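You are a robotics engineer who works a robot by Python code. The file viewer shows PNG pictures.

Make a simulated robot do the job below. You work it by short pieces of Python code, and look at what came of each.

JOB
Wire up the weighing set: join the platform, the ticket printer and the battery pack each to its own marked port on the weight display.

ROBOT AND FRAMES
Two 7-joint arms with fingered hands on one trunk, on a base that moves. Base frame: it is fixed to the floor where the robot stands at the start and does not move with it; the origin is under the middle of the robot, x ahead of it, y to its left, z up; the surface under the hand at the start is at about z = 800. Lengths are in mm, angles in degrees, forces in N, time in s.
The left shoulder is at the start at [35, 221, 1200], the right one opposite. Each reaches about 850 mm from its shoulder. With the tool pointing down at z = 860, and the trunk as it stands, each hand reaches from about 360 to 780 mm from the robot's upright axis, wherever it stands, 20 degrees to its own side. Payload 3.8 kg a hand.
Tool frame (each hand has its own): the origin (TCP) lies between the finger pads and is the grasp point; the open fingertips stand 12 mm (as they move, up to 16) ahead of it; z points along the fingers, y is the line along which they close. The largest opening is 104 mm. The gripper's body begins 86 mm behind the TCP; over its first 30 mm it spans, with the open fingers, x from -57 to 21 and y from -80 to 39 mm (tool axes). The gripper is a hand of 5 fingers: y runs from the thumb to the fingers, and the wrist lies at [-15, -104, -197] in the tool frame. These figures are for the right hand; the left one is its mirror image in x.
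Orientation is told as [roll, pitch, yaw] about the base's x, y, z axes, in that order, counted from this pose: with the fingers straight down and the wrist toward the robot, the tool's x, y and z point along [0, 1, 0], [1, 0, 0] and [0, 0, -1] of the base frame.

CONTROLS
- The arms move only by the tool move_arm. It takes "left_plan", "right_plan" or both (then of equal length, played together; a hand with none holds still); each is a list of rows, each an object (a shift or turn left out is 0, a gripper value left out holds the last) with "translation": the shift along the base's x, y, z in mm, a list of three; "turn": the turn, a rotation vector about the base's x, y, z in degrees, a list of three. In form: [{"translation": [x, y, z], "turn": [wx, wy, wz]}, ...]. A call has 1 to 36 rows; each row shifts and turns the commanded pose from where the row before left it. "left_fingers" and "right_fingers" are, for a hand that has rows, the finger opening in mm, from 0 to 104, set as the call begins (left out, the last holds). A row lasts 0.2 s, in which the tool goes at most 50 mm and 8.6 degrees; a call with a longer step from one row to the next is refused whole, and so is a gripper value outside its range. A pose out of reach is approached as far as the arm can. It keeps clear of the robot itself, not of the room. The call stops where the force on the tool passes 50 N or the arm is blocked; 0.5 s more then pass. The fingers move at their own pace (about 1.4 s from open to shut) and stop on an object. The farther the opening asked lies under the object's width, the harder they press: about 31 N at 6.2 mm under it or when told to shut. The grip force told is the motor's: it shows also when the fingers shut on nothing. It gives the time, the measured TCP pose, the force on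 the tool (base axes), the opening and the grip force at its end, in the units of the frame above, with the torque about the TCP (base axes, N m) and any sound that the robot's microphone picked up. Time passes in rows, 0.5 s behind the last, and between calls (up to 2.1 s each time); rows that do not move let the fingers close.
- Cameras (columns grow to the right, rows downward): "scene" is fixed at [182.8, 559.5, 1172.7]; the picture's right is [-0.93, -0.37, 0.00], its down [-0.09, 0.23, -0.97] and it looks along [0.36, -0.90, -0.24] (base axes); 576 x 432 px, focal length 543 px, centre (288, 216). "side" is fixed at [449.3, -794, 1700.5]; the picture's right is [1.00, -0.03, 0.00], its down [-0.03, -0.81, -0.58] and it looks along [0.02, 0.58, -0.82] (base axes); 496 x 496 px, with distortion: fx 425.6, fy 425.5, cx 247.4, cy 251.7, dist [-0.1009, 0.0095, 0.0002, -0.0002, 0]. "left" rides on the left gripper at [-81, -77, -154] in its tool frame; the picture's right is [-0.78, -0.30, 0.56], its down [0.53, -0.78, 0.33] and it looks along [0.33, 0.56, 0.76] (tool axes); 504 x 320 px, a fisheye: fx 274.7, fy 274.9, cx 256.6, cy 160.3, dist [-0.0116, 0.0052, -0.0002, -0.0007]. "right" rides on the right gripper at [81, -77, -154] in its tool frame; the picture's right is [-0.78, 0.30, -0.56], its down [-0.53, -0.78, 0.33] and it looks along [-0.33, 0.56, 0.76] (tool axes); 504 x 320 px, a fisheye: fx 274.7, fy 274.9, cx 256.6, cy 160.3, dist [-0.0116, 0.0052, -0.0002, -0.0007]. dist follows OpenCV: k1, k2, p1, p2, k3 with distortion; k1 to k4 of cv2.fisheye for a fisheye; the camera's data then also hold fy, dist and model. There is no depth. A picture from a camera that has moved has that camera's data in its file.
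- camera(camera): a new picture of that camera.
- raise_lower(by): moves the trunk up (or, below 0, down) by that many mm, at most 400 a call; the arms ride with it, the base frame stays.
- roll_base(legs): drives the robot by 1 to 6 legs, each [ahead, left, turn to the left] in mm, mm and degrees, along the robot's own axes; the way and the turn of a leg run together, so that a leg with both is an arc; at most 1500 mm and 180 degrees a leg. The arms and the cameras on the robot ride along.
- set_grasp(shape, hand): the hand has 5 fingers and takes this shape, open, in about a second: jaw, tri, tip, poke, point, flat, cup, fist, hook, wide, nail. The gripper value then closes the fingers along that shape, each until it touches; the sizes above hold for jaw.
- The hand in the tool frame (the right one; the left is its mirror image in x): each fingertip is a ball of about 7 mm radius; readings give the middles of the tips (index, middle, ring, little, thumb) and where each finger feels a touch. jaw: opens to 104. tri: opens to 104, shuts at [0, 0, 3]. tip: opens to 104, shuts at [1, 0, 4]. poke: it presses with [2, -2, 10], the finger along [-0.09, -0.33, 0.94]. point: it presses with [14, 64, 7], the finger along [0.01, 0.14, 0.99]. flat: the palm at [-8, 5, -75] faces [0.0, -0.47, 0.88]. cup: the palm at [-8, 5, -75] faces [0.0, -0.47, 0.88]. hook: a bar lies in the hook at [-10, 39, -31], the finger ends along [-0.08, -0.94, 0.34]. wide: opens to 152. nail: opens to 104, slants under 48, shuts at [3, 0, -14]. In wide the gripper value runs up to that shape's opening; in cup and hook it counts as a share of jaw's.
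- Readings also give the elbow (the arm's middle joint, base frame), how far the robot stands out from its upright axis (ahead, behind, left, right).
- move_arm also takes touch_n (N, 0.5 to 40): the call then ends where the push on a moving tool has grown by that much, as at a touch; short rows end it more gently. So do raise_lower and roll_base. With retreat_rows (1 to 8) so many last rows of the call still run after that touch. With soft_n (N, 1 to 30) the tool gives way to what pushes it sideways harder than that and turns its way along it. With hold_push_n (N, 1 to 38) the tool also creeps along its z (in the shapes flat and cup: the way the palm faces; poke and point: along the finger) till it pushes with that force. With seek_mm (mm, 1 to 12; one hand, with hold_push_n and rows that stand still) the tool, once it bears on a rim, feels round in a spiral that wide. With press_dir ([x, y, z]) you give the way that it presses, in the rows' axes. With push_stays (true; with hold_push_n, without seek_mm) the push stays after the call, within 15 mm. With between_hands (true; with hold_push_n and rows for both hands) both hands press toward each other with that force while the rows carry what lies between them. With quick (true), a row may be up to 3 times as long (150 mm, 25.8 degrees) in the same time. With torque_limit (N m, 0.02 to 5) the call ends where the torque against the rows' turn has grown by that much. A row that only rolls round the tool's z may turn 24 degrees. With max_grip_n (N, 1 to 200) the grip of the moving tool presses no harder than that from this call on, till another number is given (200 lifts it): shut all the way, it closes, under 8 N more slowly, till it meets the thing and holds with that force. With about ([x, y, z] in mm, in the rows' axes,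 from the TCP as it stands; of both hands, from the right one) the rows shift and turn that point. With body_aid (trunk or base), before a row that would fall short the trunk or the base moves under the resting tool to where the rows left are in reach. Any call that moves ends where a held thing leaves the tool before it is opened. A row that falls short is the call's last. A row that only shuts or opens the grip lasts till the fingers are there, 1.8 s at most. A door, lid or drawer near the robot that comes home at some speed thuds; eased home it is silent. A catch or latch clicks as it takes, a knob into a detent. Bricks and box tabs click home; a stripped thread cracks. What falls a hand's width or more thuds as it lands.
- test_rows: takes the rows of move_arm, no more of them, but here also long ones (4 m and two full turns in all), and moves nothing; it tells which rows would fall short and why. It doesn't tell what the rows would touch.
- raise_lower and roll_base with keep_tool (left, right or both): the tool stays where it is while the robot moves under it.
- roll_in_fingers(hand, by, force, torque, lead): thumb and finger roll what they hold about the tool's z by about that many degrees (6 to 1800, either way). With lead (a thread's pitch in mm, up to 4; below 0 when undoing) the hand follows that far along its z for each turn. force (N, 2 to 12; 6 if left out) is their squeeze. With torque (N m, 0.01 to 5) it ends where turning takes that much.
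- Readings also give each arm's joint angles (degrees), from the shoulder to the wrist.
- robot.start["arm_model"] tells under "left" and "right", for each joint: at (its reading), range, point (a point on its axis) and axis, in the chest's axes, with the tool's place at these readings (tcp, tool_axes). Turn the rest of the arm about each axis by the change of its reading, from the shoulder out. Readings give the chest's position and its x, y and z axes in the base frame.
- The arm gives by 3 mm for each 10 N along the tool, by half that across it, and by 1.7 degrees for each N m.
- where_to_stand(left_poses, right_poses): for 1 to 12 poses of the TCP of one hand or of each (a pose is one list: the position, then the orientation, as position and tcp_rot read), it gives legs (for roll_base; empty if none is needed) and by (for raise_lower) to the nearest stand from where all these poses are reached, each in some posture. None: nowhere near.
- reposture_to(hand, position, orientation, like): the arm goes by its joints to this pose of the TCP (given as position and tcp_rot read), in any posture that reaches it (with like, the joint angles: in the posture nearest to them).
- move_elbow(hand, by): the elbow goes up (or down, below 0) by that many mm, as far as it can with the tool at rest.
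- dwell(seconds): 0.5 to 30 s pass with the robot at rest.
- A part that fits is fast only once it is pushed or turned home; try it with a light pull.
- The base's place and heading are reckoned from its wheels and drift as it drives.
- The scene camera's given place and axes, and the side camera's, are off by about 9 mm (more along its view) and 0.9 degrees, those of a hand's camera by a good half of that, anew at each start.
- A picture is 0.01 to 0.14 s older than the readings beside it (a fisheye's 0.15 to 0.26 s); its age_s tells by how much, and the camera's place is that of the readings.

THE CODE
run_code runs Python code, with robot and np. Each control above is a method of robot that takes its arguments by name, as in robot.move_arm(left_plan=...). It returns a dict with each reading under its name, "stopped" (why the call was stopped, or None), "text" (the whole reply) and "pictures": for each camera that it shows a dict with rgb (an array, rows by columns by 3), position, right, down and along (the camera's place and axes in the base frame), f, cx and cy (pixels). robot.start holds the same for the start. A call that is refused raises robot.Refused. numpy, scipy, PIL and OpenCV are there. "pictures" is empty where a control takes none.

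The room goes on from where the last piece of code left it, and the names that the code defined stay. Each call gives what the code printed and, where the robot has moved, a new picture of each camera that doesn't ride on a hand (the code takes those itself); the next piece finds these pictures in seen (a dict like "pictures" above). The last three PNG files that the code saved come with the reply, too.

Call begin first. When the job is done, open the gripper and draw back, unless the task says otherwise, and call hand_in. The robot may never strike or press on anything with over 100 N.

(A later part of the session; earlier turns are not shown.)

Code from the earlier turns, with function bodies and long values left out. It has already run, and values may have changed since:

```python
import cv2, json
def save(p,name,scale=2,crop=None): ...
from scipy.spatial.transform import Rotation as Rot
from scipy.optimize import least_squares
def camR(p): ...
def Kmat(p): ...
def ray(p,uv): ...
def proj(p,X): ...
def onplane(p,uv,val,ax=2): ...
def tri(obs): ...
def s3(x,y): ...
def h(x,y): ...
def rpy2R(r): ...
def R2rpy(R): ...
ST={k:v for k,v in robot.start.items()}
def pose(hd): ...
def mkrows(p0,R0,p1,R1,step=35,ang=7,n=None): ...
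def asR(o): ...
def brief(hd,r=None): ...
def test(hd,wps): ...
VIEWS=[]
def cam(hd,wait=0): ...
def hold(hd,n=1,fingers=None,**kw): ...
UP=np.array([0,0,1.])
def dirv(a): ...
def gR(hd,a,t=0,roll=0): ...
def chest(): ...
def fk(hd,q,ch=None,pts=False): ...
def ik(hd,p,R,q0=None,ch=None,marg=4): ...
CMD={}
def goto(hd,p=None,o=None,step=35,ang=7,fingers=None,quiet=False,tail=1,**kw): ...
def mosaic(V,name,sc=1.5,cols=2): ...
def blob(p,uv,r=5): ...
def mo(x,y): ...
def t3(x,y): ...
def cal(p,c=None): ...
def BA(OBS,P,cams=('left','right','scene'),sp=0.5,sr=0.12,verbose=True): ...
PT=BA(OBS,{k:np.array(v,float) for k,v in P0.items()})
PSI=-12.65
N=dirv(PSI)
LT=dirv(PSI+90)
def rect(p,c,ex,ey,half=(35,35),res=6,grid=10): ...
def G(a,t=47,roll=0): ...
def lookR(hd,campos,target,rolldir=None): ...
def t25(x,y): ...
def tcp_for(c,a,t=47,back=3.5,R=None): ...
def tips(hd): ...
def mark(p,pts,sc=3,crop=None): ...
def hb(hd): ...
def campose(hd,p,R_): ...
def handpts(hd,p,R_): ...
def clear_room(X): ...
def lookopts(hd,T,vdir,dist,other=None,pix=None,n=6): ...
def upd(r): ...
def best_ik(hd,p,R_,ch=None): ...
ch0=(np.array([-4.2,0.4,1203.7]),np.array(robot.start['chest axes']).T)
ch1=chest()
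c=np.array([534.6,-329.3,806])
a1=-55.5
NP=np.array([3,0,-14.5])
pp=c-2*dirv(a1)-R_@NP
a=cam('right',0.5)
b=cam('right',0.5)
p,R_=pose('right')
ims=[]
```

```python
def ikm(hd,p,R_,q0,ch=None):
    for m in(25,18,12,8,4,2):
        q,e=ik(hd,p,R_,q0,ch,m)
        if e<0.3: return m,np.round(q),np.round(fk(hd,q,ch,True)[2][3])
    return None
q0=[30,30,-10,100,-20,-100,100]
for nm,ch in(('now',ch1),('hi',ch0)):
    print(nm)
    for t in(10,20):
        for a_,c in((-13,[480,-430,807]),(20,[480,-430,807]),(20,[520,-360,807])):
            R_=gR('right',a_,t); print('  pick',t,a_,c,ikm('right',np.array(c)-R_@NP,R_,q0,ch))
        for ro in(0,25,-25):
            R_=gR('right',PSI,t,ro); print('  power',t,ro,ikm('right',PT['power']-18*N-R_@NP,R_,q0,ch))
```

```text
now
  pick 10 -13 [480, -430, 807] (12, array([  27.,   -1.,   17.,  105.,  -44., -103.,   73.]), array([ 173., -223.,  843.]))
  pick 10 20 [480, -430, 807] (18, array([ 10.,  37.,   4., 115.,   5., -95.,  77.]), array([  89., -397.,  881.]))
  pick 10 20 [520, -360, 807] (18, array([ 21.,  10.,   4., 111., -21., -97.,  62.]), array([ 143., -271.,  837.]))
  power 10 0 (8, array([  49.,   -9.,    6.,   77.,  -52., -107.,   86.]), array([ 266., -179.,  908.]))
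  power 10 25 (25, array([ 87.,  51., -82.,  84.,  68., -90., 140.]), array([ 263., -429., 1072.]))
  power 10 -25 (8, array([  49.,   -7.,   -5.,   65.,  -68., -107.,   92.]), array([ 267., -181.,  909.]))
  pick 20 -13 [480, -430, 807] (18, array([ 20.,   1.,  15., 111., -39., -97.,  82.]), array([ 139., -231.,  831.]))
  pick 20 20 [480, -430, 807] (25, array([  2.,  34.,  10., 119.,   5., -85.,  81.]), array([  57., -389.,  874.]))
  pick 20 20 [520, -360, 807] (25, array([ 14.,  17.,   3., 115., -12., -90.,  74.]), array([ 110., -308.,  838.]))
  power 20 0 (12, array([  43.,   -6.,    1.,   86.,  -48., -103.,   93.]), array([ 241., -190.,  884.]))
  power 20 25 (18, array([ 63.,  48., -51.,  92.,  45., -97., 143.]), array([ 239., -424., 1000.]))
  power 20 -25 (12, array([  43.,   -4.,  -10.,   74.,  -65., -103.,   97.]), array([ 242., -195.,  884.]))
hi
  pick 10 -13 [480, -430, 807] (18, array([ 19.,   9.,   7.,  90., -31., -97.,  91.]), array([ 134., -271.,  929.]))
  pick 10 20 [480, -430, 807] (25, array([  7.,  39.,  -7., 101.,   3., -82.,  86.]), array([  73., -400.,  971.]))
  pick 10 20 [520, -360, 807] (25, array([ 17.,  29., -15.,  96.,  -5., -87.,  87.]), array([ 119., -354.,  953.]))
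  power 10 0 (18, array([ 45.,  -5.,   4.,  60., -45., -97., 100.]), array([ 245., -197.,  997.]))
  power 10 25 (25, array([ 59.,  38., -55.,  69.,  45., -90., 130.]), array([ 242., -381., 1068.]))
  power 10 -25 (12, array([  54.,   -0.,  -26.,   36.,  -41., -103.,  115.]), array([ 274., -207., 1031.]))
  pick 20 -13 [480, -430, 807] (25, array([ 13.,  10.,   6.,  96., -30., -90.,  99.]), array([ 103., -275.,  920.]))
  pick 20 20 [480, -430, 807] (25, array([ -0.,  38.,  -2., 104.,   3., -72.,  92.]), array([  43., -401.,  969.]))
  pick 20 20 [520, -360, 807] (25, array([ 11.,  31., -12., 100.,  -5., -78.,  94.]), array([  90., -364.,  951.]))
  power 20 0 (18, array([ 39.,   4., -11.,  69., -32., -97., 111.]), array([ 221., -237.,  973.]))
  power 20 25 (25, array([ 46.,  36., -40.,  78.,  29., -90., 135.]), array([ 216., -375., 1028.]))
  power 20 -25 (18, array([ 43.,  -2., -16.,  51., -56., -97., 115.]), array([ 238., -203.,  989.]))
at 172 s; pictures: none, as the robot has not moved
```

```python
p,R0_=pose('right')
R1=G(10,0); c=np.array([495,-420,822.])
test('right',[(p+[0,0,10],R0_),(c-R1@NP,R1),(c-R1@NP-[0,0,15],R1)])
goto('right',p+[0,0,10],None,step=5,max_grip_n=10)
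goto('right',c-R1@NP,R1,step=12,ang=5); hb('right')
a=cam('right',0.5); save(a,'a.png',2.5)
```

```text
every row is in reach
right fingertips at the last pose, as now bent (base frame): [[492.0, -412.0, 807.0], [506.0, -420.0, 852.0], [523.0, -419.0, 858.0], [535.0, -419.0, 863.0], [496.0, -433.0, 808.0]]
right t 173.4 stop None p [535.9, -330.5, 808.3] rot [-0.1, 0.3, 34.7] F [0.3, -0.1, -1.6] T [0.0, -0.04, 0.01] w 5.8 g 10.4 q [25.5, 50.9, -7.6, 98.8, 67.6, -70.4, -23.2] el [138.7, -444.2, 942.9]
right t 176.6 stop None p [497.4, -418.5, 805.8] rot [0.1, -0.5, 100.1] F [0.1, -0.8, 0.6] T [-0.02, 0.03, -0.02] w 5.7 g 10.2 q [51.4, 49.1, -19.8, 59.6, 86.4, -108.2, -102.9] el [212.4, -435.1, 983.4]
   tips [4.6, 8.5, -13.4] [2.1, -12.4, -14.5] touch [[3.5, 2.9, -13.2], None, None, None, [2.7, -8.1, -14.5]]
at 177 s; pictures: scene, side, a.png
```

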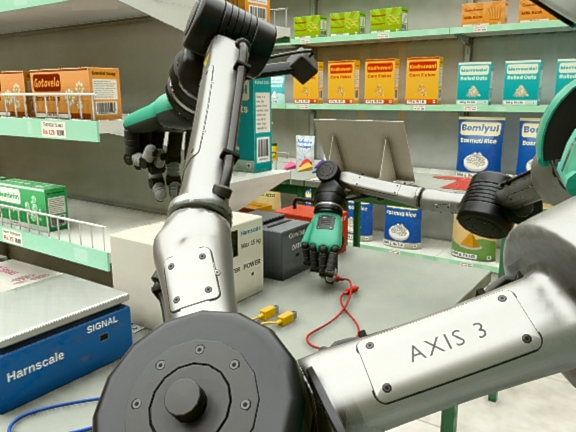

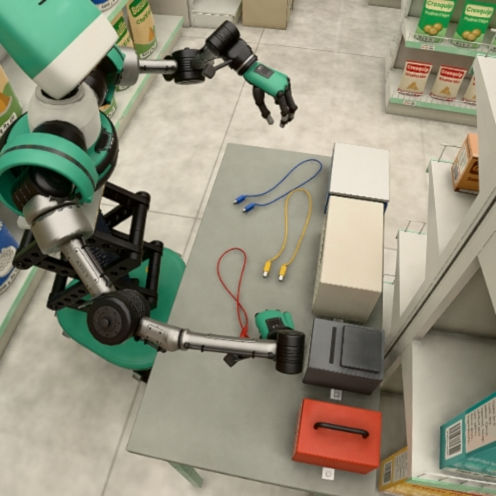

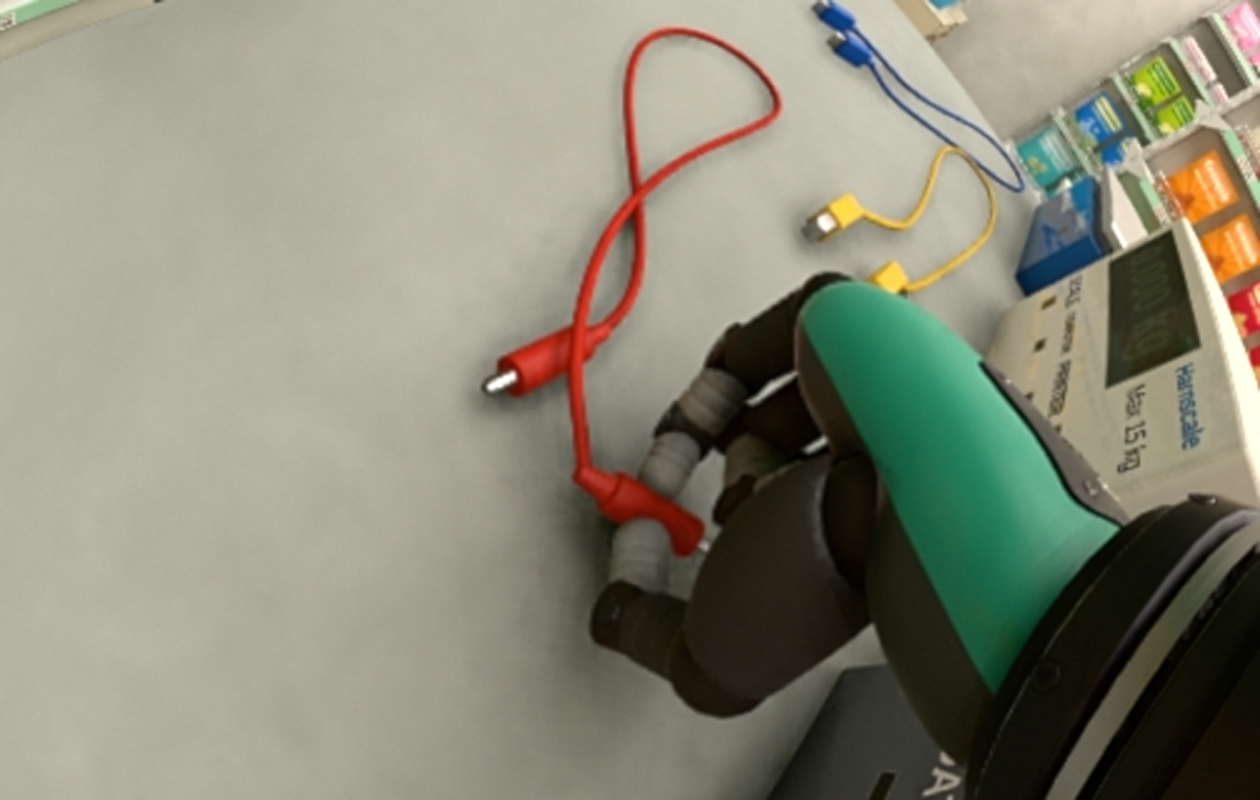

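```python
R1=G(5,0); c=np.array([535,-400,820.])
goto('right',c-R1@NP,R1,step=10,ang=4)
r=goto('right',c-R1@NP-[0,0,18],R1,step=2,touch_n=2,tail=0); hb('right')
a=cam('right',0.5)
hold('right',4,26); p,_=pose('right'); CMD['right']=None
b=cam('right',0.5)
goto('right',p+[0,0,60],None,step=10)
c_=cam('right',0.5); mosaic([a,b,c_],'a.png',1.5)
```

```text
right t 178.6 stop None p [537.2, -398.7, 803.8] rot [0.1, -0.4, 95.2] F [0.6, 0.1, 0.0] T [0.0, -0.02, -0.04] w 5.7 g 10.2 q [58.7, 43.2, -22.4, 51.3, 82.1, -105.0, -100.3] el [243.2, -414.4, 990.7]
right t 180.5 stop stopped in row 7 (right hand): the force on the tool changed by as much as was asked; the commanded pose now lies on the row's line, as far along as the tool got p [536.7, -400.3, 793.8] rot [0.0, -0.4, 95.2] F [0.1, -0.6, 1.2] T [0.0, 0.0, -0.03] w 6.0 g 9.4 q [58.3, 42.8, -22.6, 50.2, 81.6, -104.2, -101.6] el [243.6, -412.4, 984.6]
   tips [3.9, 8.8, -14.0] [3.7, -12.9, -14.3] touch [[3.4, 3.4, -13.4], None, None, None, [2.7, -8.0, -14.2]]
right t 185.6 stop None p [537.4, -398.8, 853.6] rot [0.2, -0.2, 94.8] F [-0.1, 0.4, 0.3] T [-0.02, 0.01, 0.03] w 26.7 g 0.1 q [62.1, 45.4, -23.1, 55.1, 84.7, -108.8, -95.0] el [247.5, -420.4, 1005.2]
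at 186 s; pictures: scene, side, a.png
```

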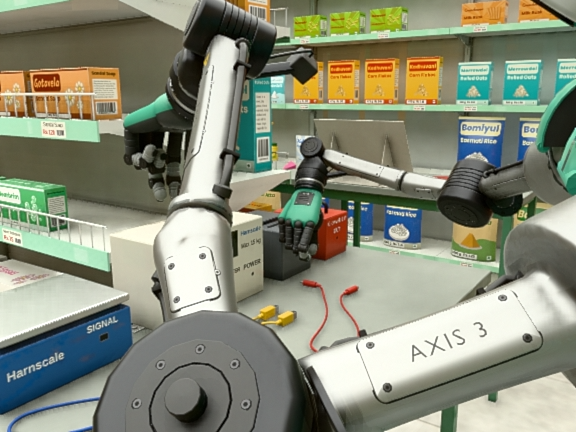

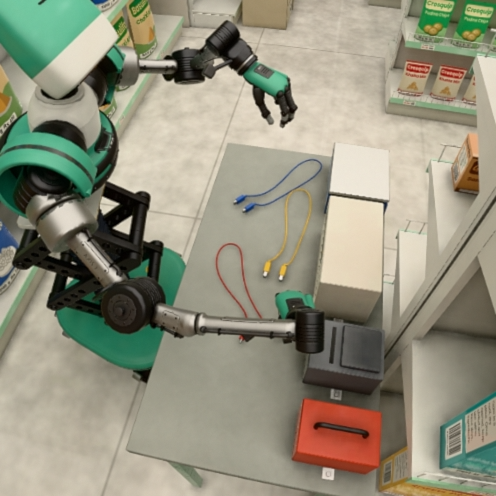

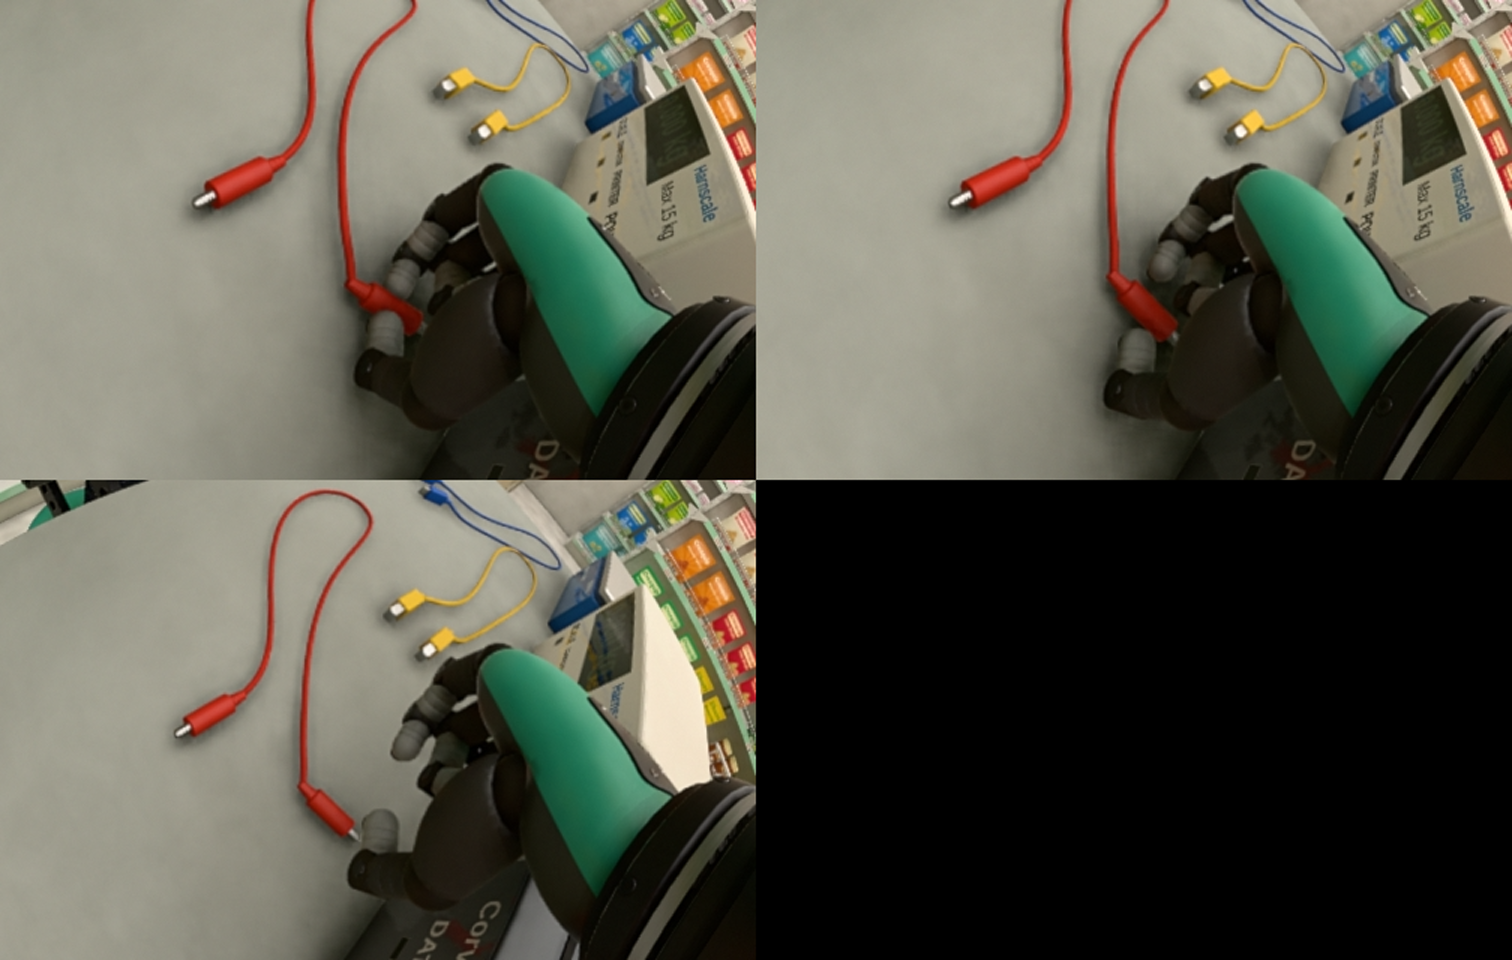

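```python
goto('right',[490,-410,880],[0,0,50])
r=upd(robot.raise_lower(by=80)); CMD.clear(); print(r['stopped'],ST['chest position'])
goto('right',[490,-420,920],[0,0,-20]); a=cam('right',0.5)
goto('right',[520,-405,880],gR('right',-10,12)); b=cam('right',0.5)
mosaic([a,b],'a.png',2.5,1)
```

```text
right t 187.8 stop None p [489.7, -408.8, 880.9] rot [0.0, 0.5, 49.4] F [0.1, 0.3, -0.1] T [0.01, 0.02, 0.01] w 26.7 g 0.1 q [22.4, 63.3, 3.9, 94.3, 90.2, -81.7, -44.9] el [118.0, -482.7, 993.2]
None [-4.2, -0.3, 1203.4]
right t 191.8 stop None p [491.0, -418.3, 922.4] rot [0.1, -0.1, -20.1] F [-0.7, 0.4, 0.1] T [-0.01, 0.0, -0.04] w 26.7 g 0.2 q [8.3, 52.4, 4.3, 111.0, 35.5, -78.0, 33.6] el [74.8, -452.7, 1027.0]
right t 195.1 stop None p [518.6, -404.5, 882.3] rot [11.9, -0.4, -99.8] F [0.1, 0.9, 0.1] T [0.03, -0.01, -0.01] w 26.7 g 0.0 q [29.9, 25.3, -10.8, 92.7, -12.3, -111.1, 99.5] el [177.5, -340.5, 971.7]
at 196 s; pictures: scene, side, a.png
```

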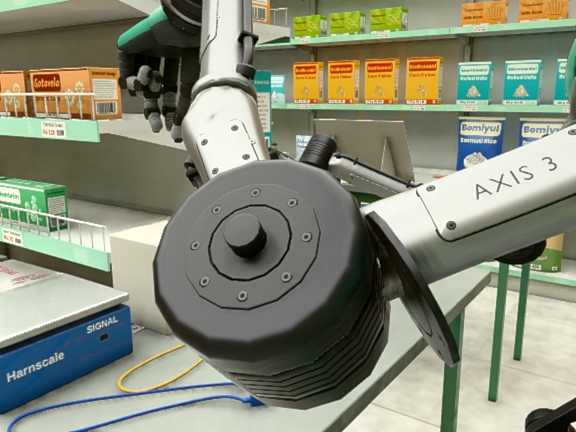

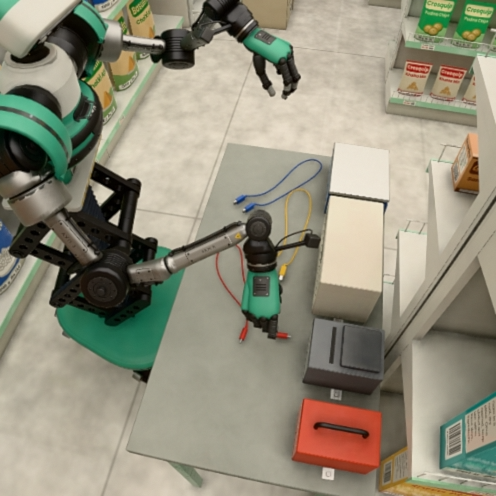

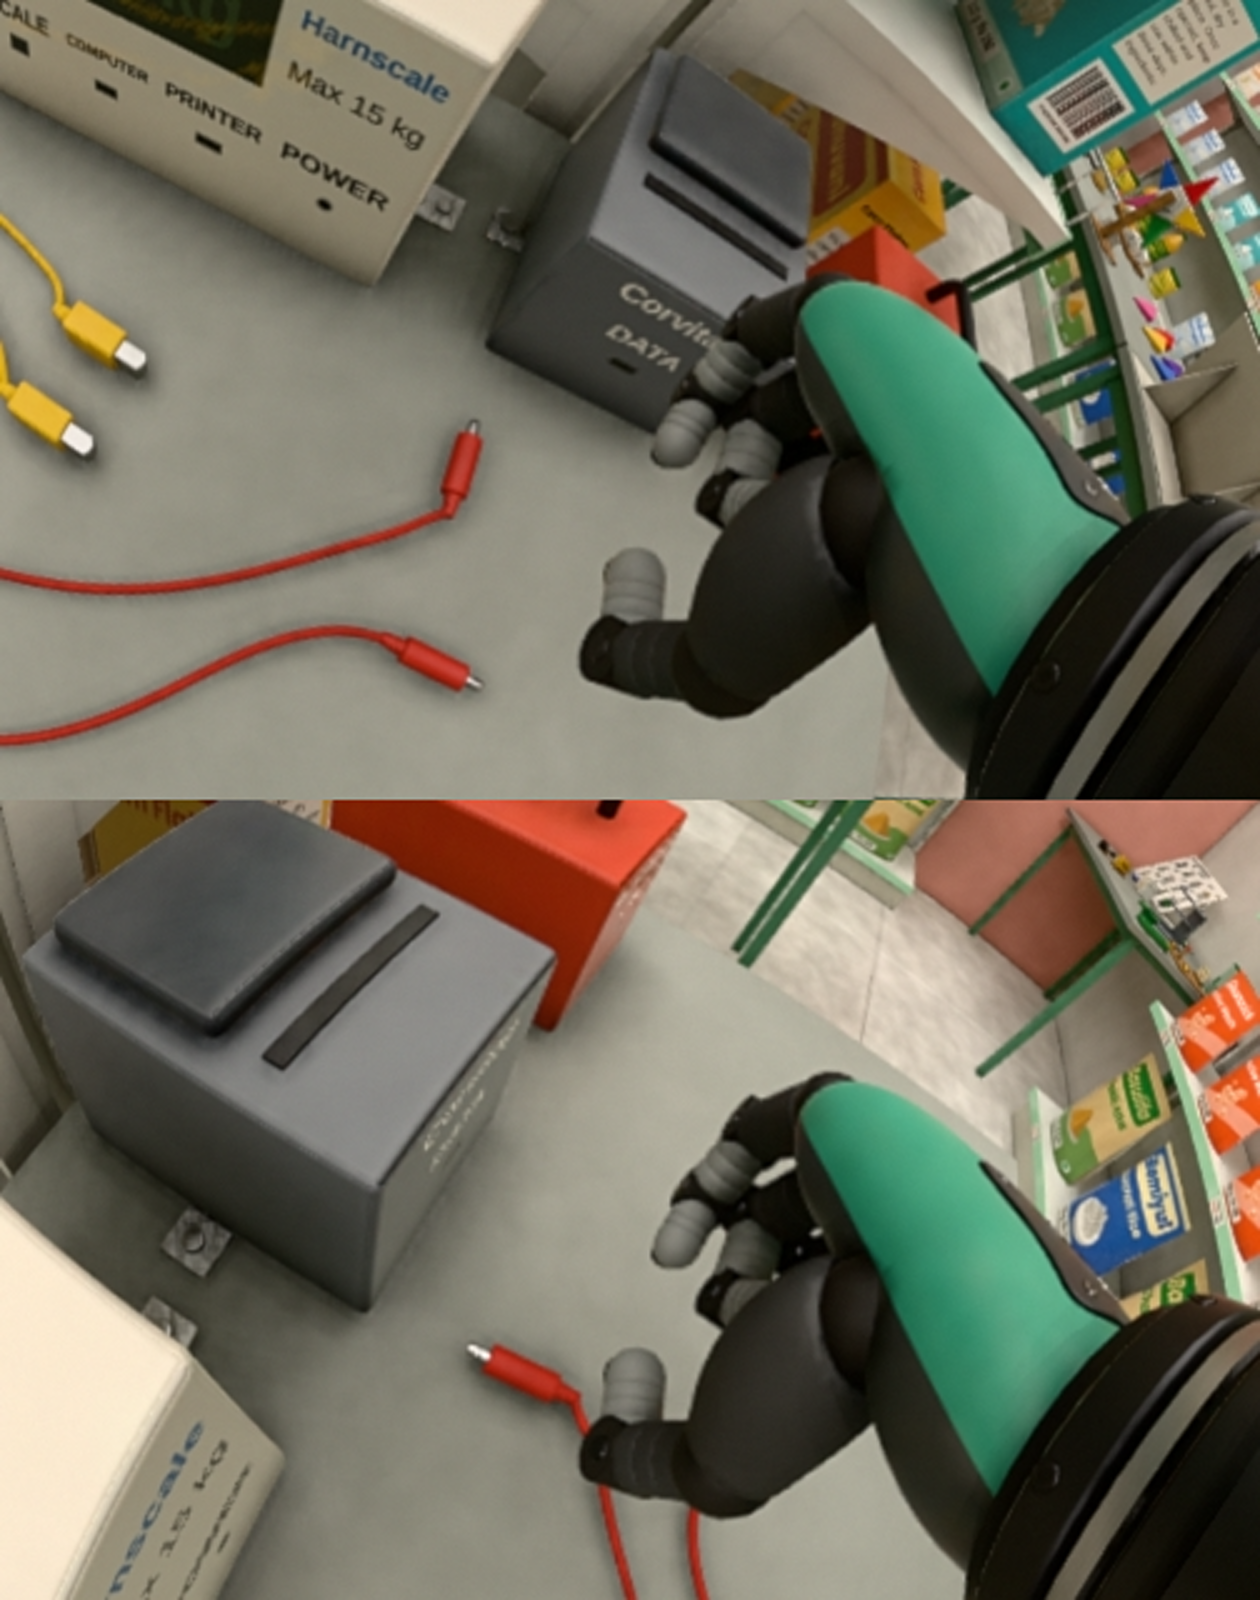

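```python
def onface(p,uv,off=0):
    o,d=ray(cal(p),uv); return o+d*((PT['power']+off*N-o)@N)/(d@N)
print('display top',onface(VIEWS[11],mo(1128,78)),onface(VIEWS[18],mo(430,540)),'printer top',onface(VIEWS[15],mo(830,1112)),'battery',onface(VIEWS[15],mo(1097,1112)),'platform',onface(VIEWS[19],mo(1323,665)))
def ring(x,r,n=16): t=np.arange(n)*2*np.pi/n; return np.c_[np.full(n,x),r*np.cos(t),r*np.sin(t)]
def boxp(x0,x1,w,h,e=0):
    P=np.array([[x,y,z] for x in(x0,x1) for y in(-w/2,w/2) for z in(-h/2,h/2)])
    if e:
        c=P.mean(0); s=np.sign(P-c); P=np.vstack([P-s*e*(1-np.eye(3)[i]) for i in range(3)])
    return P
MOD={'r':dict(body=np.vstack([ring(-14,6),ring(14,6)]),boot=np.vstack([ring(-14,3.8),ring(-23,2.8)]),shell=np.vstack([ring(14,2.8),ring(22,2.8),ring(24,1)]),nose=24),
 'y':dict(body=boxp(-13.5,13.5,17,13,.6),boot=np.vstack([ring(-13.5,3.8),ring(-23,2.8)]),shell=np.vstack([boxp(13.5,23,12,8.5),boxp(23,26,9,5)]),nose=26),
 'b':dict(body=boxp(-13.5,13.5,17.5,10,.6),boot=np.vstack([ring(-13.5,3.6),ring(-22,2.8)]),shell=np.vstack([boxp(13.5,21,12,5),boxp(21,23.5,10,2)]),nose=23.5)}
def score(im,k):
    f=im.astype(np.float32); r,g,b=f[...,0],f[...,1],f[...,2]
    return {'r':r-(g+b)/2,'y':(r+g)/2-b,'b':b-(r+g)/2}[k]
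def hull(q,P):
    uv=proj(q,P).astype(np.float32); return uv[cv2.convexHull(uv,returnPoints=False,clockwise=False)[:,0]].astype(float)
def sdist(H,pts):
    A=H;B=np.roll(H,-1,0);E=B-A;Ln=np.linalg.norm(E,axis=1);ok=Ln>1e-6;A,E,Ln=A[ok],E[ok],Ln[ok]
    n=np.c_[E[:,1],-E[:,0]]/Ln[:,None]; n*=np.sign(((A+E/2-H.mean(0))*n).sum(1))[:,None]
    D=((pts[:,None]-A[None])*n[None]).sum(2); return D.max(1),n[D.argmax(1)]
from scipy.ndimage import map_coordinates
def plugR(a,pitch=0,roll=0): return Rot.from_euler('ZYX',[a,-pitch,roll],degrees=True).as_matrix()
def fitplug(k,views,x0,free=(0,1,3),prior=(3,3,3,10,10,10),show='a.png',its=(6,4,3,2.5),sc=7):
    x=np.array(x0,float); x0=x.copy(); free=list(free); m=MOD[k]; Q=[cal(v) for v in views]; Sx=[score(v['rgb'],k) for v in views]
    W=lambda x,P:x[:3]+P@plugR(*x[3:]).T
    for rg in its:
        ED=[]
        for q,s in zip(Q,Sx):
            H=hull(q,W(x,m['body'])); C=np.vstack([H,H[:1]]); cl=np.r_[0,np.cumsum(np.linalg.norm(np.diff(C,axis=0),axis=1))]
            t=np.linspace(0,cl[-1],70,endpoint=False); P=np.c_[np.interp(t,cl,C[:,0]),np.interp(t,cl,C[:,1])]
            _,n=sdist(H,P); ok=sdist(hull(q,W(x,m['boot'])),P)[0]>1.5
            P,n=P[ok],n[ok]; d=np.arange(-rg-1,rg+1.01,.25); e=[]
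            for pp_,nn in zip(P,n):
                L_=pp_+d[:,None]*nn; pr=map_coordinates(s,L_.T[::-1],order=1,mode='nearest'); g=-(pr[4:]-pr[:-4]); i=np.argmax(g*np.exp(-(d[2:-2]/rg/1.5)**2))
                lo=max(0,i+2-8);hi=min(len(d)-1,i+2+8); ins,out=pr[lo],pr[hi]
                if ins-out<25 or out>0.55*ins+10: continue
                mid=(ins+out)/2; seg=pr[lo:hi+1]; j=np.argmax(seg<mid); dd=d[lo+j-1]+.25*(seg[j-1]-mid)/(seg[j-1]-seg[j]+1e-9)
                e.append(pp_+dd*nn)
            ED.append(np.array(e).reshape(-1,2))
        def f(y):
            z=x.copy(); z[free]=y[:len(free)]
            return np.concatenate([(sdist(hull(q,W(z,m['body'])),e)[0]-y[-1])/0.5 for q,e in zip(Q,ED) if len(e)]+[(z-x0)[free]/np.array(prior)[free],[y[-1]/0.15]])
        s_=least_squares(f,np.r_[x[free],0],loss='cauchy',f_scale=1.0 if rg<4 else 2.5,diff_step=None,x_scale=1,method='trf',jac=lambda y:np.array([(f(y+np.eye(len(y))[i]*.05)-f(y-np.eye(len(y))[i]*.05))/.1 for i in range(len(y))]).T); x[free]=s_.x[:-1]
    ims=[]
    for v,q,e in zip(views,Q,ED):
        c=np.round(proj(q,x[:3])).astype(int); o=c-[36,36]; im=cv2.resize(cv2.getRectSubPix(v['rgb'],(73,73),(float(c[0]),float(c[1]))),None,fx=sc,fy=sc,interpolation=cv2.INTER_CUBIC)
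        for part in('body','boot','shell'): cv2.polylines(im,[np.round((hull(q,W(x,m[part]))-o+.5)*sc-.5).astype(np.int32)],True,(0,255,255),1)
        for u in e: cv2.circle(im,tuple(int(t) for t in np.round((u-o+.5)*sc-.5)),1,(255,255,255),-1)
        ims.append(im)
    if show: mosaic(ims,show,1,min(3,len(ims)))
    print('fit',x,'bias',round(s_.x[-1],2),'n',[len(e) for e in ED]); return x
c=onplane(cal(b),t25(523,572),806); print(c)
X=fitplug('r',[a,b,c_],[*c,-15,0,0])
```

```text
display top [ 609.87 -344.43  951.5 ] [ 663.11 -107.2   947.61] printer top [ 594.55 -412.68  905.39] battery [ 558.44 -573.55  903.8 ] platform [678.55 -38.43 892.29]
[ 533.95 -403.65  806.  ]
fit [ 535.33 -403.19  806.    -10.5     0.      0.  ] bias -0.09 n [60, 61, 61]
at 196 s; pictures: a.png
```

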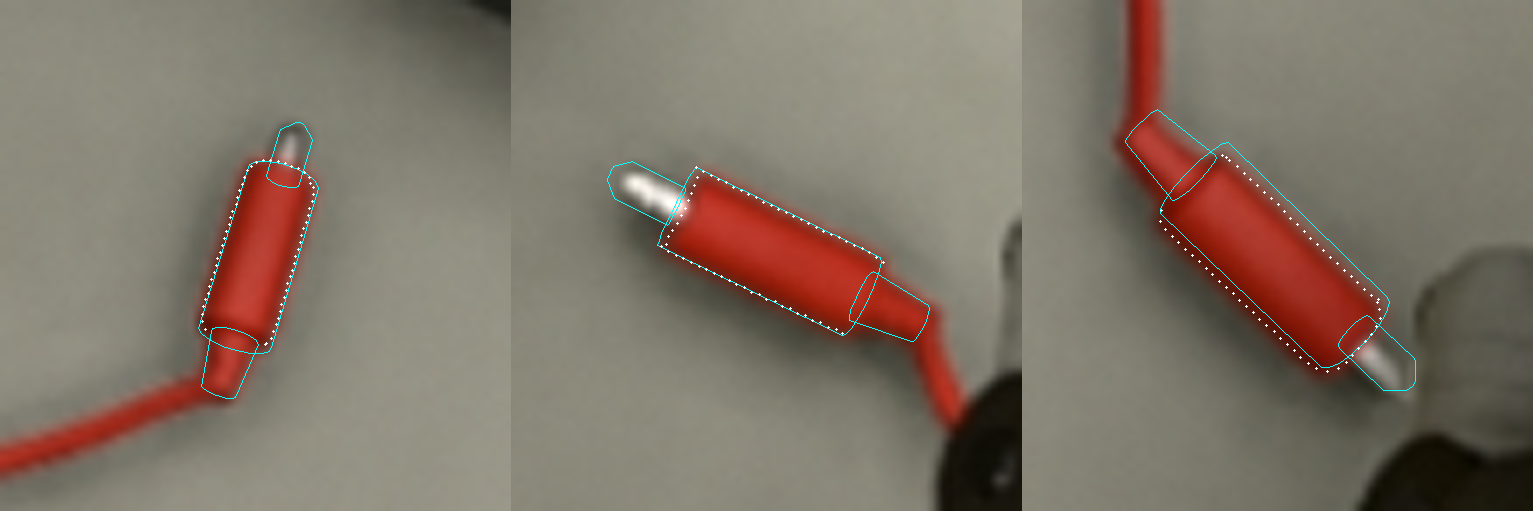

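```python
def nailpick(hd,c,a_,R_,back=3.5,op=24,F=5,zc=807.5,lat=0):
    NPh=np.array([3 if hd=='right' else -3,-1.0+lat,-14.5])
    pp=np.array([c[0],c[1],zc])-back*dirv(a_)-R_@NPh
    goto(hd,pp+[0,0,30],R_,fingers=op,step=20,quiet=True); r=goto(hd,pp+[0,0,7],R_,step=8,touch_n=3)
    if r['stopped']: return False
    r=goto(hd,pp+[0,0,-5],R_,step=1.5,touch_n=2.2,tail=0); hb(hd); print(tips(hd)[[0,4]]); return True
nailpick('right',X[:3],X[3],gR('right',X[3],14))
a=cam('right',0.5); save(mark(a,[],5,(160,140,340,300)),'a.png',1)
```

```text
right t 198.3 stop None p [531.3, -402.9, 801.8] rot [13.9, -0.2, -100.3] F [0.8, 0.7, 0.1] T [0.01, 0.02, 0.03] w 23.5 g 0.1 q [26.8, 21.7, -11.9, 82.7, -15.1, -98.7, 106.5] el [161.9, -323.4, 957.2]
right t 200.3 stop stopped in row 8 (right hand): the force on the tool changed by as much as was asked; the commanded pose now lies on the row's line, as far along as the tool got p [532.6, -401.6, 793.8] rot [13.9, -0.1, -100.3] F [0.1, -0.6, 1.2] T [0.03, 0.02, -0.01] w 24.6 g 0.1 q [26.8, 21.3, -12.0, 81.2, -15.3, -97.4, 107.0] el [161.8, -320.2, 955.8]
   tips [2.8, 19.3, -14.0] [2.3, -20.3, -14.8] touch [[-1.6, 14.9, -6.6], None, None, None, [-1.9, -22.2, -8.1]]
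[[ 528.52 -420.45  808.1 ]
 [ 534.93 -381.37  808.68]]
at 201 s; pictures: scene, side, a.png
```

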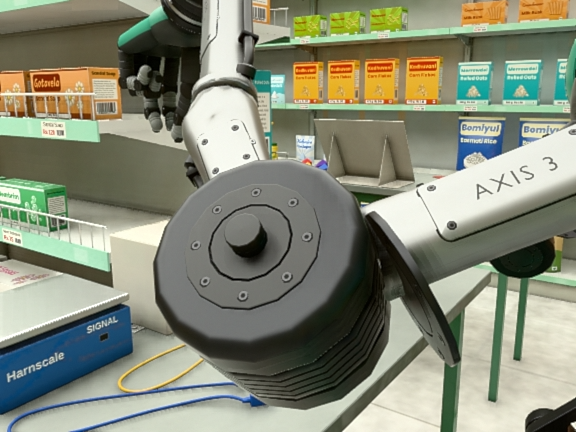

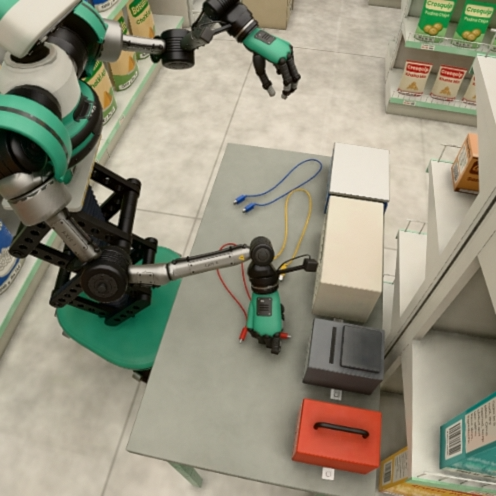

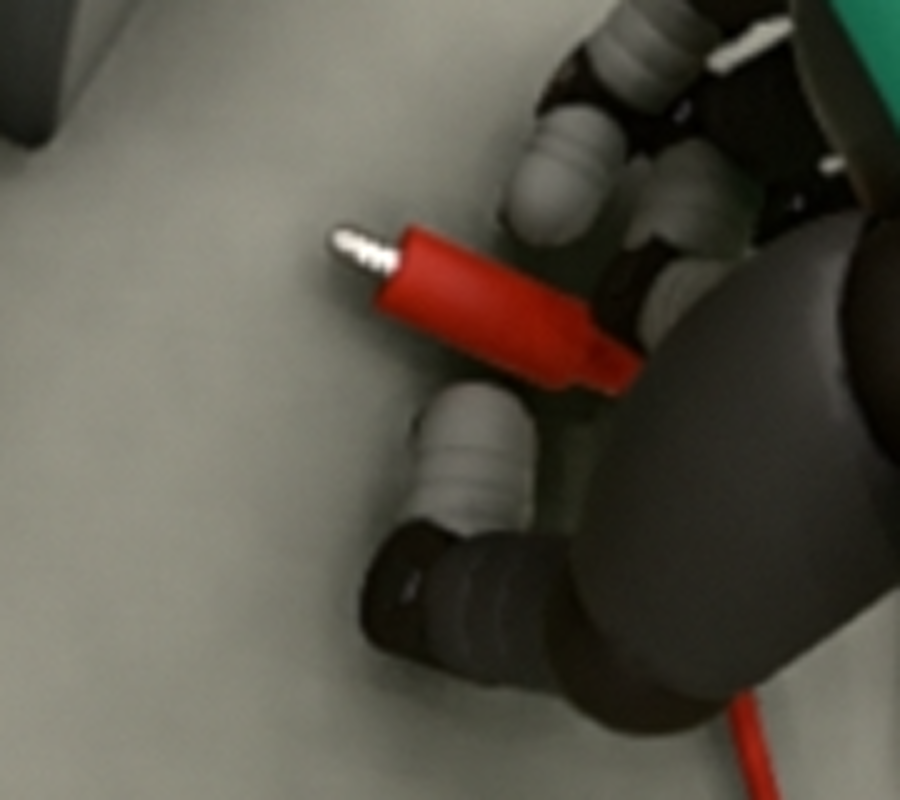

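```python
r=hold('right',2,0,max_grip_n=5,hold_push_n=3); r=hold('right',2); brief('right'); hb('right')
CMD['right']=None; p,R_=pose('right'); ims=[mark(cam('right',0.5),[],5,(190,160,310,270))]
goto('right',p+[0,0,8],None,step=4); hb('right')
for F in(10,15):
    hold('right',2,0,max_grip_n=F); r=upd(robot.dwell(seconds=2.5)); print(F,ST['t'],r['stopped'],ST['right_grip_width'],ST['right_grasp_force']); hb('right')
    ims.append(mark(cam('right'),[],5,(190,160,310,270)))
mosaic(ims,'a.png',0.85,3)
```

```text
right t 203.5 stop None p [532.8, -401.9, 792.7] rot [14.0, -0.2, -100.3] F [0.4, -0.8, 2.3] T [-0.01, -0.03, -0.01] w 7.2 g 5.1 q [26.9, 21.2, -12.1, 81.0, -15.5, -97.2, 107.1] el [163.3, -321.6, 958.5]
   tips [3.8, 8.8, -13.8] [2.6, -13.0, -15.1] touch [[3.0, 6.0, -13.4], None, None, None, [1.9, -7.9, -13.0]]
right t 204.7 stop None p [534.0, -401.4, 800.0] rot [14.0, -0.1, -100.3] F [0.1, -0.2, 0.5] T [0.0, -0.01, 0.01] w 7.0 g 4.3 q [27.1, 21.3, -11.9, 81.9, -15.4, -98.2, 106.5] el [166.0, -322.2, 957.3]
   tips [3.0, 8.1, -14.2] [2.6, -13.0, -15.1] touch [[2.4, 4.5, -12.7], None, None, None, [1.7, -8.1, -14.3]]
10 207.9 None 6.6 10.0
   tips [4.1, 9.8, -14.7] [1.6, -13.1, -15.6] touch [[3.2, 5.0, -14.9], None, None, None, [1.5, -6.3, -13.4]]
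15 211.5 None 5.0 7.2
   tips [3.9, 7.9, -12.7] [4.0, -13.1, -15.2] touch [[3.9, 4.4, -12.6], None, None, None, [3.0, -8.5, -13.4]]
at 211 s; pictures: scene, side, a.png
```

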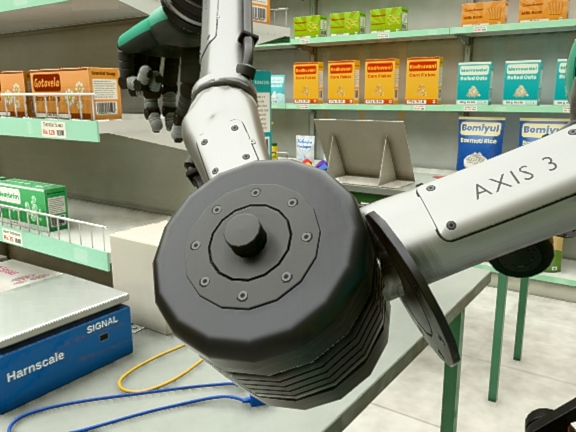

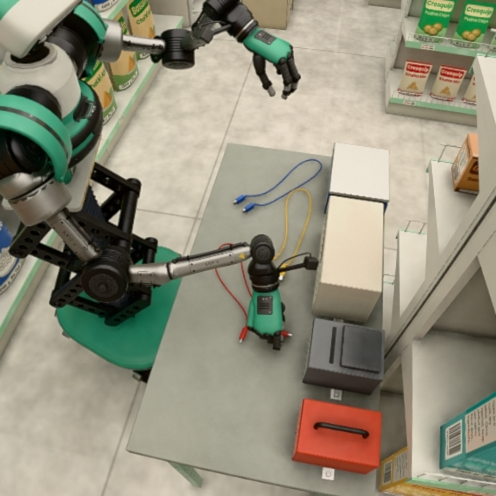

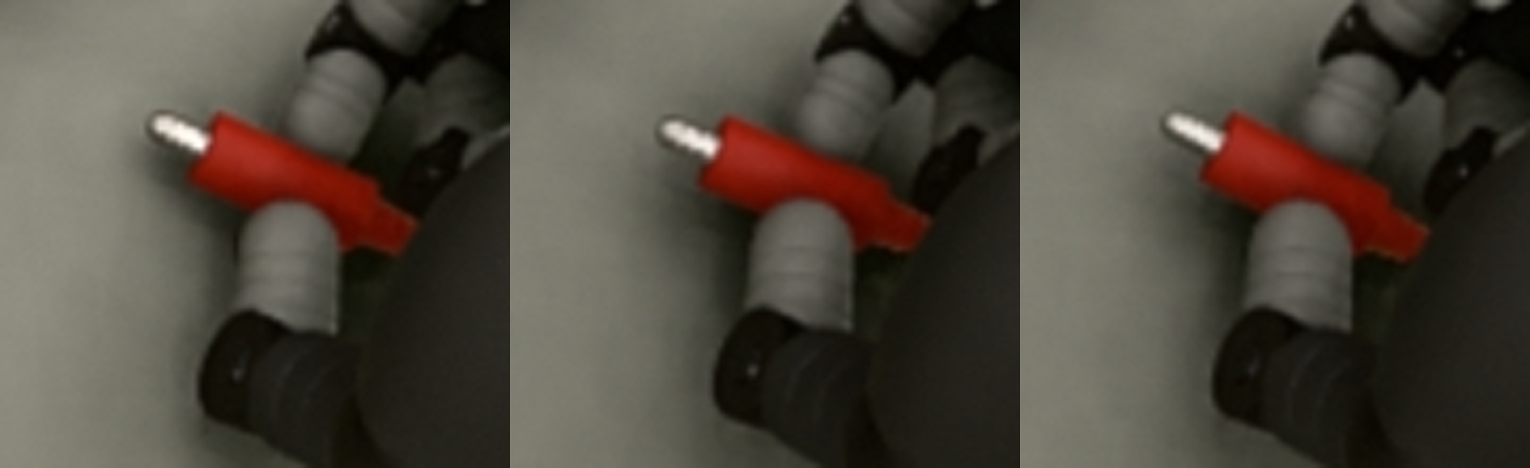

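```python
ims=[]
for i in range(3):
    r=upd(robot.dwell(seconds=3)); print(ST['t'],r['stopped'],ST['right_grip_width'],ST['right_grasp_force']); hb('right')
    ims.append(mark(cam('right'),[],5,(190,160,310,270)))
mosaic(ims,'a.png',0.85,3)
Rp=gR('right',PSI,14); T=PT['power']-30*N
o=lookopts('left',T,LT*1-0.15*N+0.35*UP,220,handpts('right',T-18*N-Rp@NP,Rp),n=10)
```

```text
214.5 None 5.0 6.9
   tips [3.9, 7.9, -12.7] [4.0, -13.1, -15.2] touch [[3.8, 4.2, -12.6], None, None, None, [2.8, -8.0, -12.8]]
217.5 None 4.7 6.7
   tips [3.8, 9.8, -13.6] [3.4, -13.0, -15.4] touch [[4.8, 4.5, -11.8], None, None, None, [2.5, -8.0, -13.6]]
220.5 None 4.7 6.9
   tips [3.8, 9.8, -13.6] [3.4, -13.0, -15.4] touch [[4.8, 3.8, -11.3], None, None, None, [3.3, -8.1, -12.3]]
at 220 s; pictures: scene, side, a.png
```

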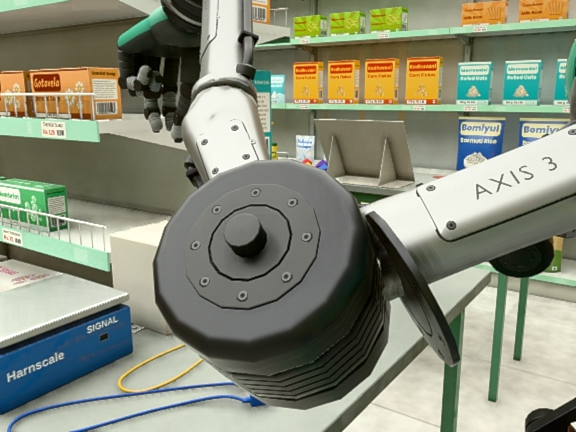

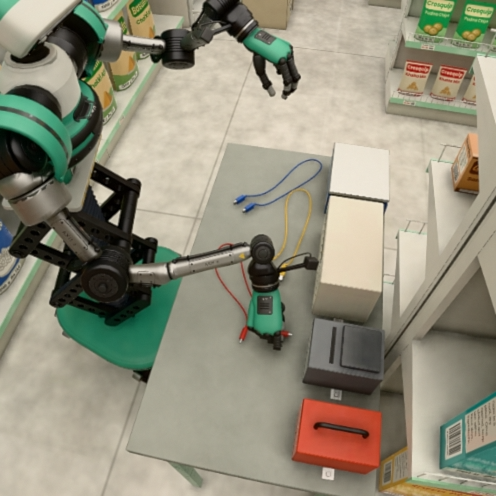

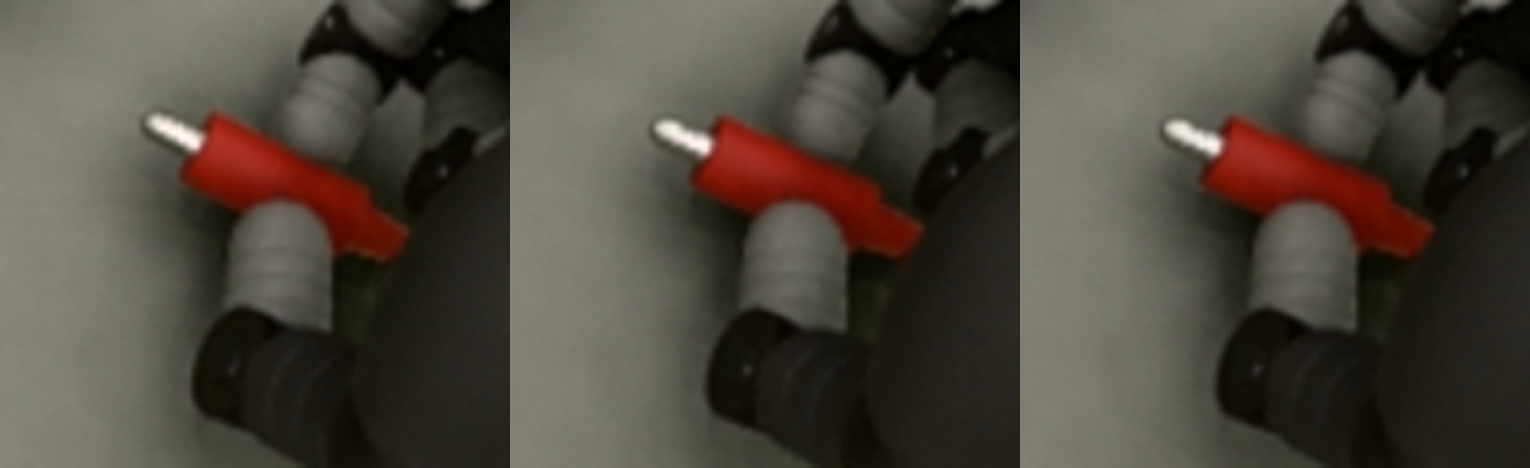

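```python
p,R_=pose('right')
r=goto('right',p-[0,0,10],None,step=1.5,touch_n=2,tail=0); hb('right')
hold('right',3,20); hb('right'); a=cam('right',0.4)
X=fitplug('r',[a],X,show='b.png')
CMD['right']=None
nailpick('right',X[:3],X[3],gR('right',X[3],12),back=3,op=22)
r=hold('right',2,0,max_grip_n=5,hold_push_n=5); r=hold('right',2); brief('right'); hb('right')
CMD['right']=None; p,R_=pose('right'); g0=cam('right',0.4)
goto('right',p+[0,0,9],None,step=4,max_grip_n=9); hb('right')
g1=cam('right',1.0); brief('right'); hb('right')
mosaic([mark(v,[],5,(190,160,310,270)) for v in(g0,g1)],'a.png',1)
```

```text
right t 222.4 stop stopped in row 7 (right hand): the force on the tool changed by as much as was asked; the commanded pose now lies on the row's line, as far along as the tool got p [534.6, -402.1, 793.2] rot [13.9, -0.1, -100.3] F [0.0, -0.1, -0.4] T [0.0, -0.01, -0.02] w 5.2 g 8.4 q [27.1, 21.0, -11.9, 80.9, -15.6, -97.3, 106.8] el [165.1, -321.2, 957.1]
   tips [3.8, 9.8, -13.6] [3.4, -13.0, -15.4] touch [[4.2, 3.6, -13.4], None, None, None, [3.0, -7.6, -14.1]]
   tips [3.0, 17.9, -13.6] [2.7, -18.1, -15.3] touch None
Traceback (most recent call last):
  File "code39", line 4, in <module>
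    hold('right',3,20); hb('right'); a=cam('right',0.4)
                                       ~~~^^^^^^^^^^^^^
  File "code3", line 37, in cam
    if wait: upd(robot.dwell(seconds=wait))
                 ~~~~~~~~~~~^^^^^^^^^^^^^^
Refused: 0.4 is not a number from 0.5 to 30
at 224 s; pictures: scene, side
```

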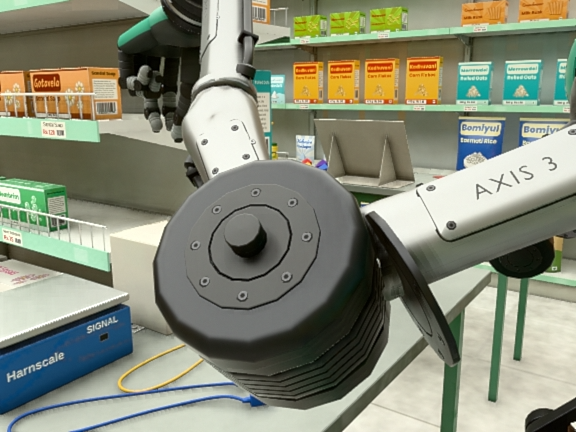

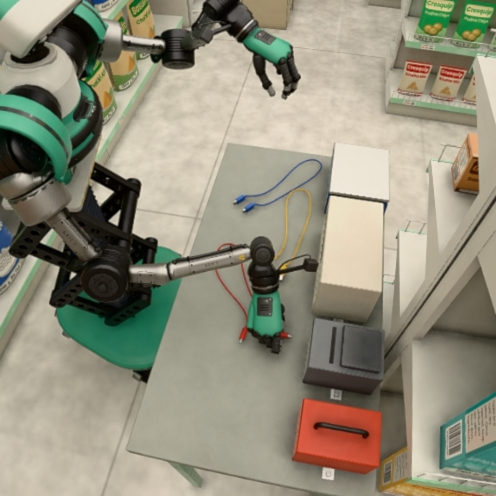

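```python
a=cam('right',0.5)
X=fitplug('r',[a],X,show='b.png')
CMD['right']=None
nailpick('right',X[:3],X[3],gR('right',X[3],12),back=3,op=22)
r=hold('right',2,0,max_grip_n=5,hold_push_n=5); r=hold('right',2); brief('right'); hb('right')
CMD['right']=None; p,R_=pose('right'); g0=cam('right',0.5)
goto('right',p+[0,0,9],None,step=4,max_grip_n=9); hb('right')
g1=cam('right',1.0); brief('right'); hb('right')
mosaic([mark(v,[],5,(190,160,310,270)) for v in(g0,g1)],'a.png',1)
```

```text
fit [ 535.03 -402.45  806.    -11.97    0.      0.  ] bias 0.04 n [62]
right t 226.9 stop None p [532.3, -402.0, 799.8] rot [12.0, 0.1, -102.2] F [-1.3, -0.3, 0.5] T [-0.03, -0.03, 0.05] w 22.2 g 0.0 q [28.9, 20.1, -11.3, 79.7, -16.0, -100.2, 106.0] el [173.2, -317.1, 958.3]
right t 228.8 stop stopped in row 7 (right hand): the force on the tool changed by as much as was asked; the commanded pose now lies on the row's line, as far along as the tool got p [532.3, -401.3, 793.7] rot [12.0, 0.2, -102.2] F [0.5, -0.4, 2.1] T [0.09, 0.01, -0.02] w 22.5 g 0.1 q [28.6, 19.9, -11.2, 78.8, -16.1, -99.2, 106.4] el [172.3, -315.9, 957.8]
   tips [2.7, 19.1, -13.1] [2.8, -19.2, -15.4] touch [None, None, None, None, [-2.5, -21.4, -9.1]]
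[[ 528.17 -420.    807.01]
 [ 535.89 -382.49  809.41]]
right t 231.4 stop None p [532.2, -401.8, 792.5] rot [12.1, 0.0, -102.2] F [-0.9, -1.0, 4.3] T [-0.05, 0.03, 0.0] w 8.9 g 4.6 q [28.6, 19.9, -11.3, 78.6, -16.3, -98.9, 106.5] el [172.3, -315.9, 957.8]
   tips [2.5, 10.2, -13.9] [3.2, -12.5, -15.5] touch [[0.6, 7.5, -11.8], None, None, None, [2.0, -8.5, -14.6]]
right t 232.9 stop None p [532.2, -401.1, 797.8] rot [12.0, 0.2, -102.1] F [0.9, -0.4, 0.5] T [-0.01, -0.03, 0.0] w 6.9 g 8.7 q [28.7, 20.0, -11.0, 79.7, -16.2, -100.0, 105.9] el [171.2, -312.8, 961.0]
   tips [4.7, 8.6, -14.1] [2.6, -13.1, -15.0] touch [[3.1, 3.8, -13.6], None, None, None, [1.4, -7.7, -13.9]]
right t 233.9 stop None p [532.2, -401.3, 797.9] rot [12.0, 0.1, -102.3] F [-0.3, -0.1, 0.3] T [-0.02, 0.02, 0.01] w 6.5 g 8.5 q [28.7, 20.0, -11.0, 79.7, -16.2, -100.0, 105.9] el [172.7, -314.8, 958.4]
   tips [4.7, 8.6, -14.1] [2.6, -13.1, -15.0] touch [[2.7, 4.7, -14.7], None, None, None, [2.1, -6.7, -13.9]]
at 234 s; pictures: scene, side, b.png, a.png
```

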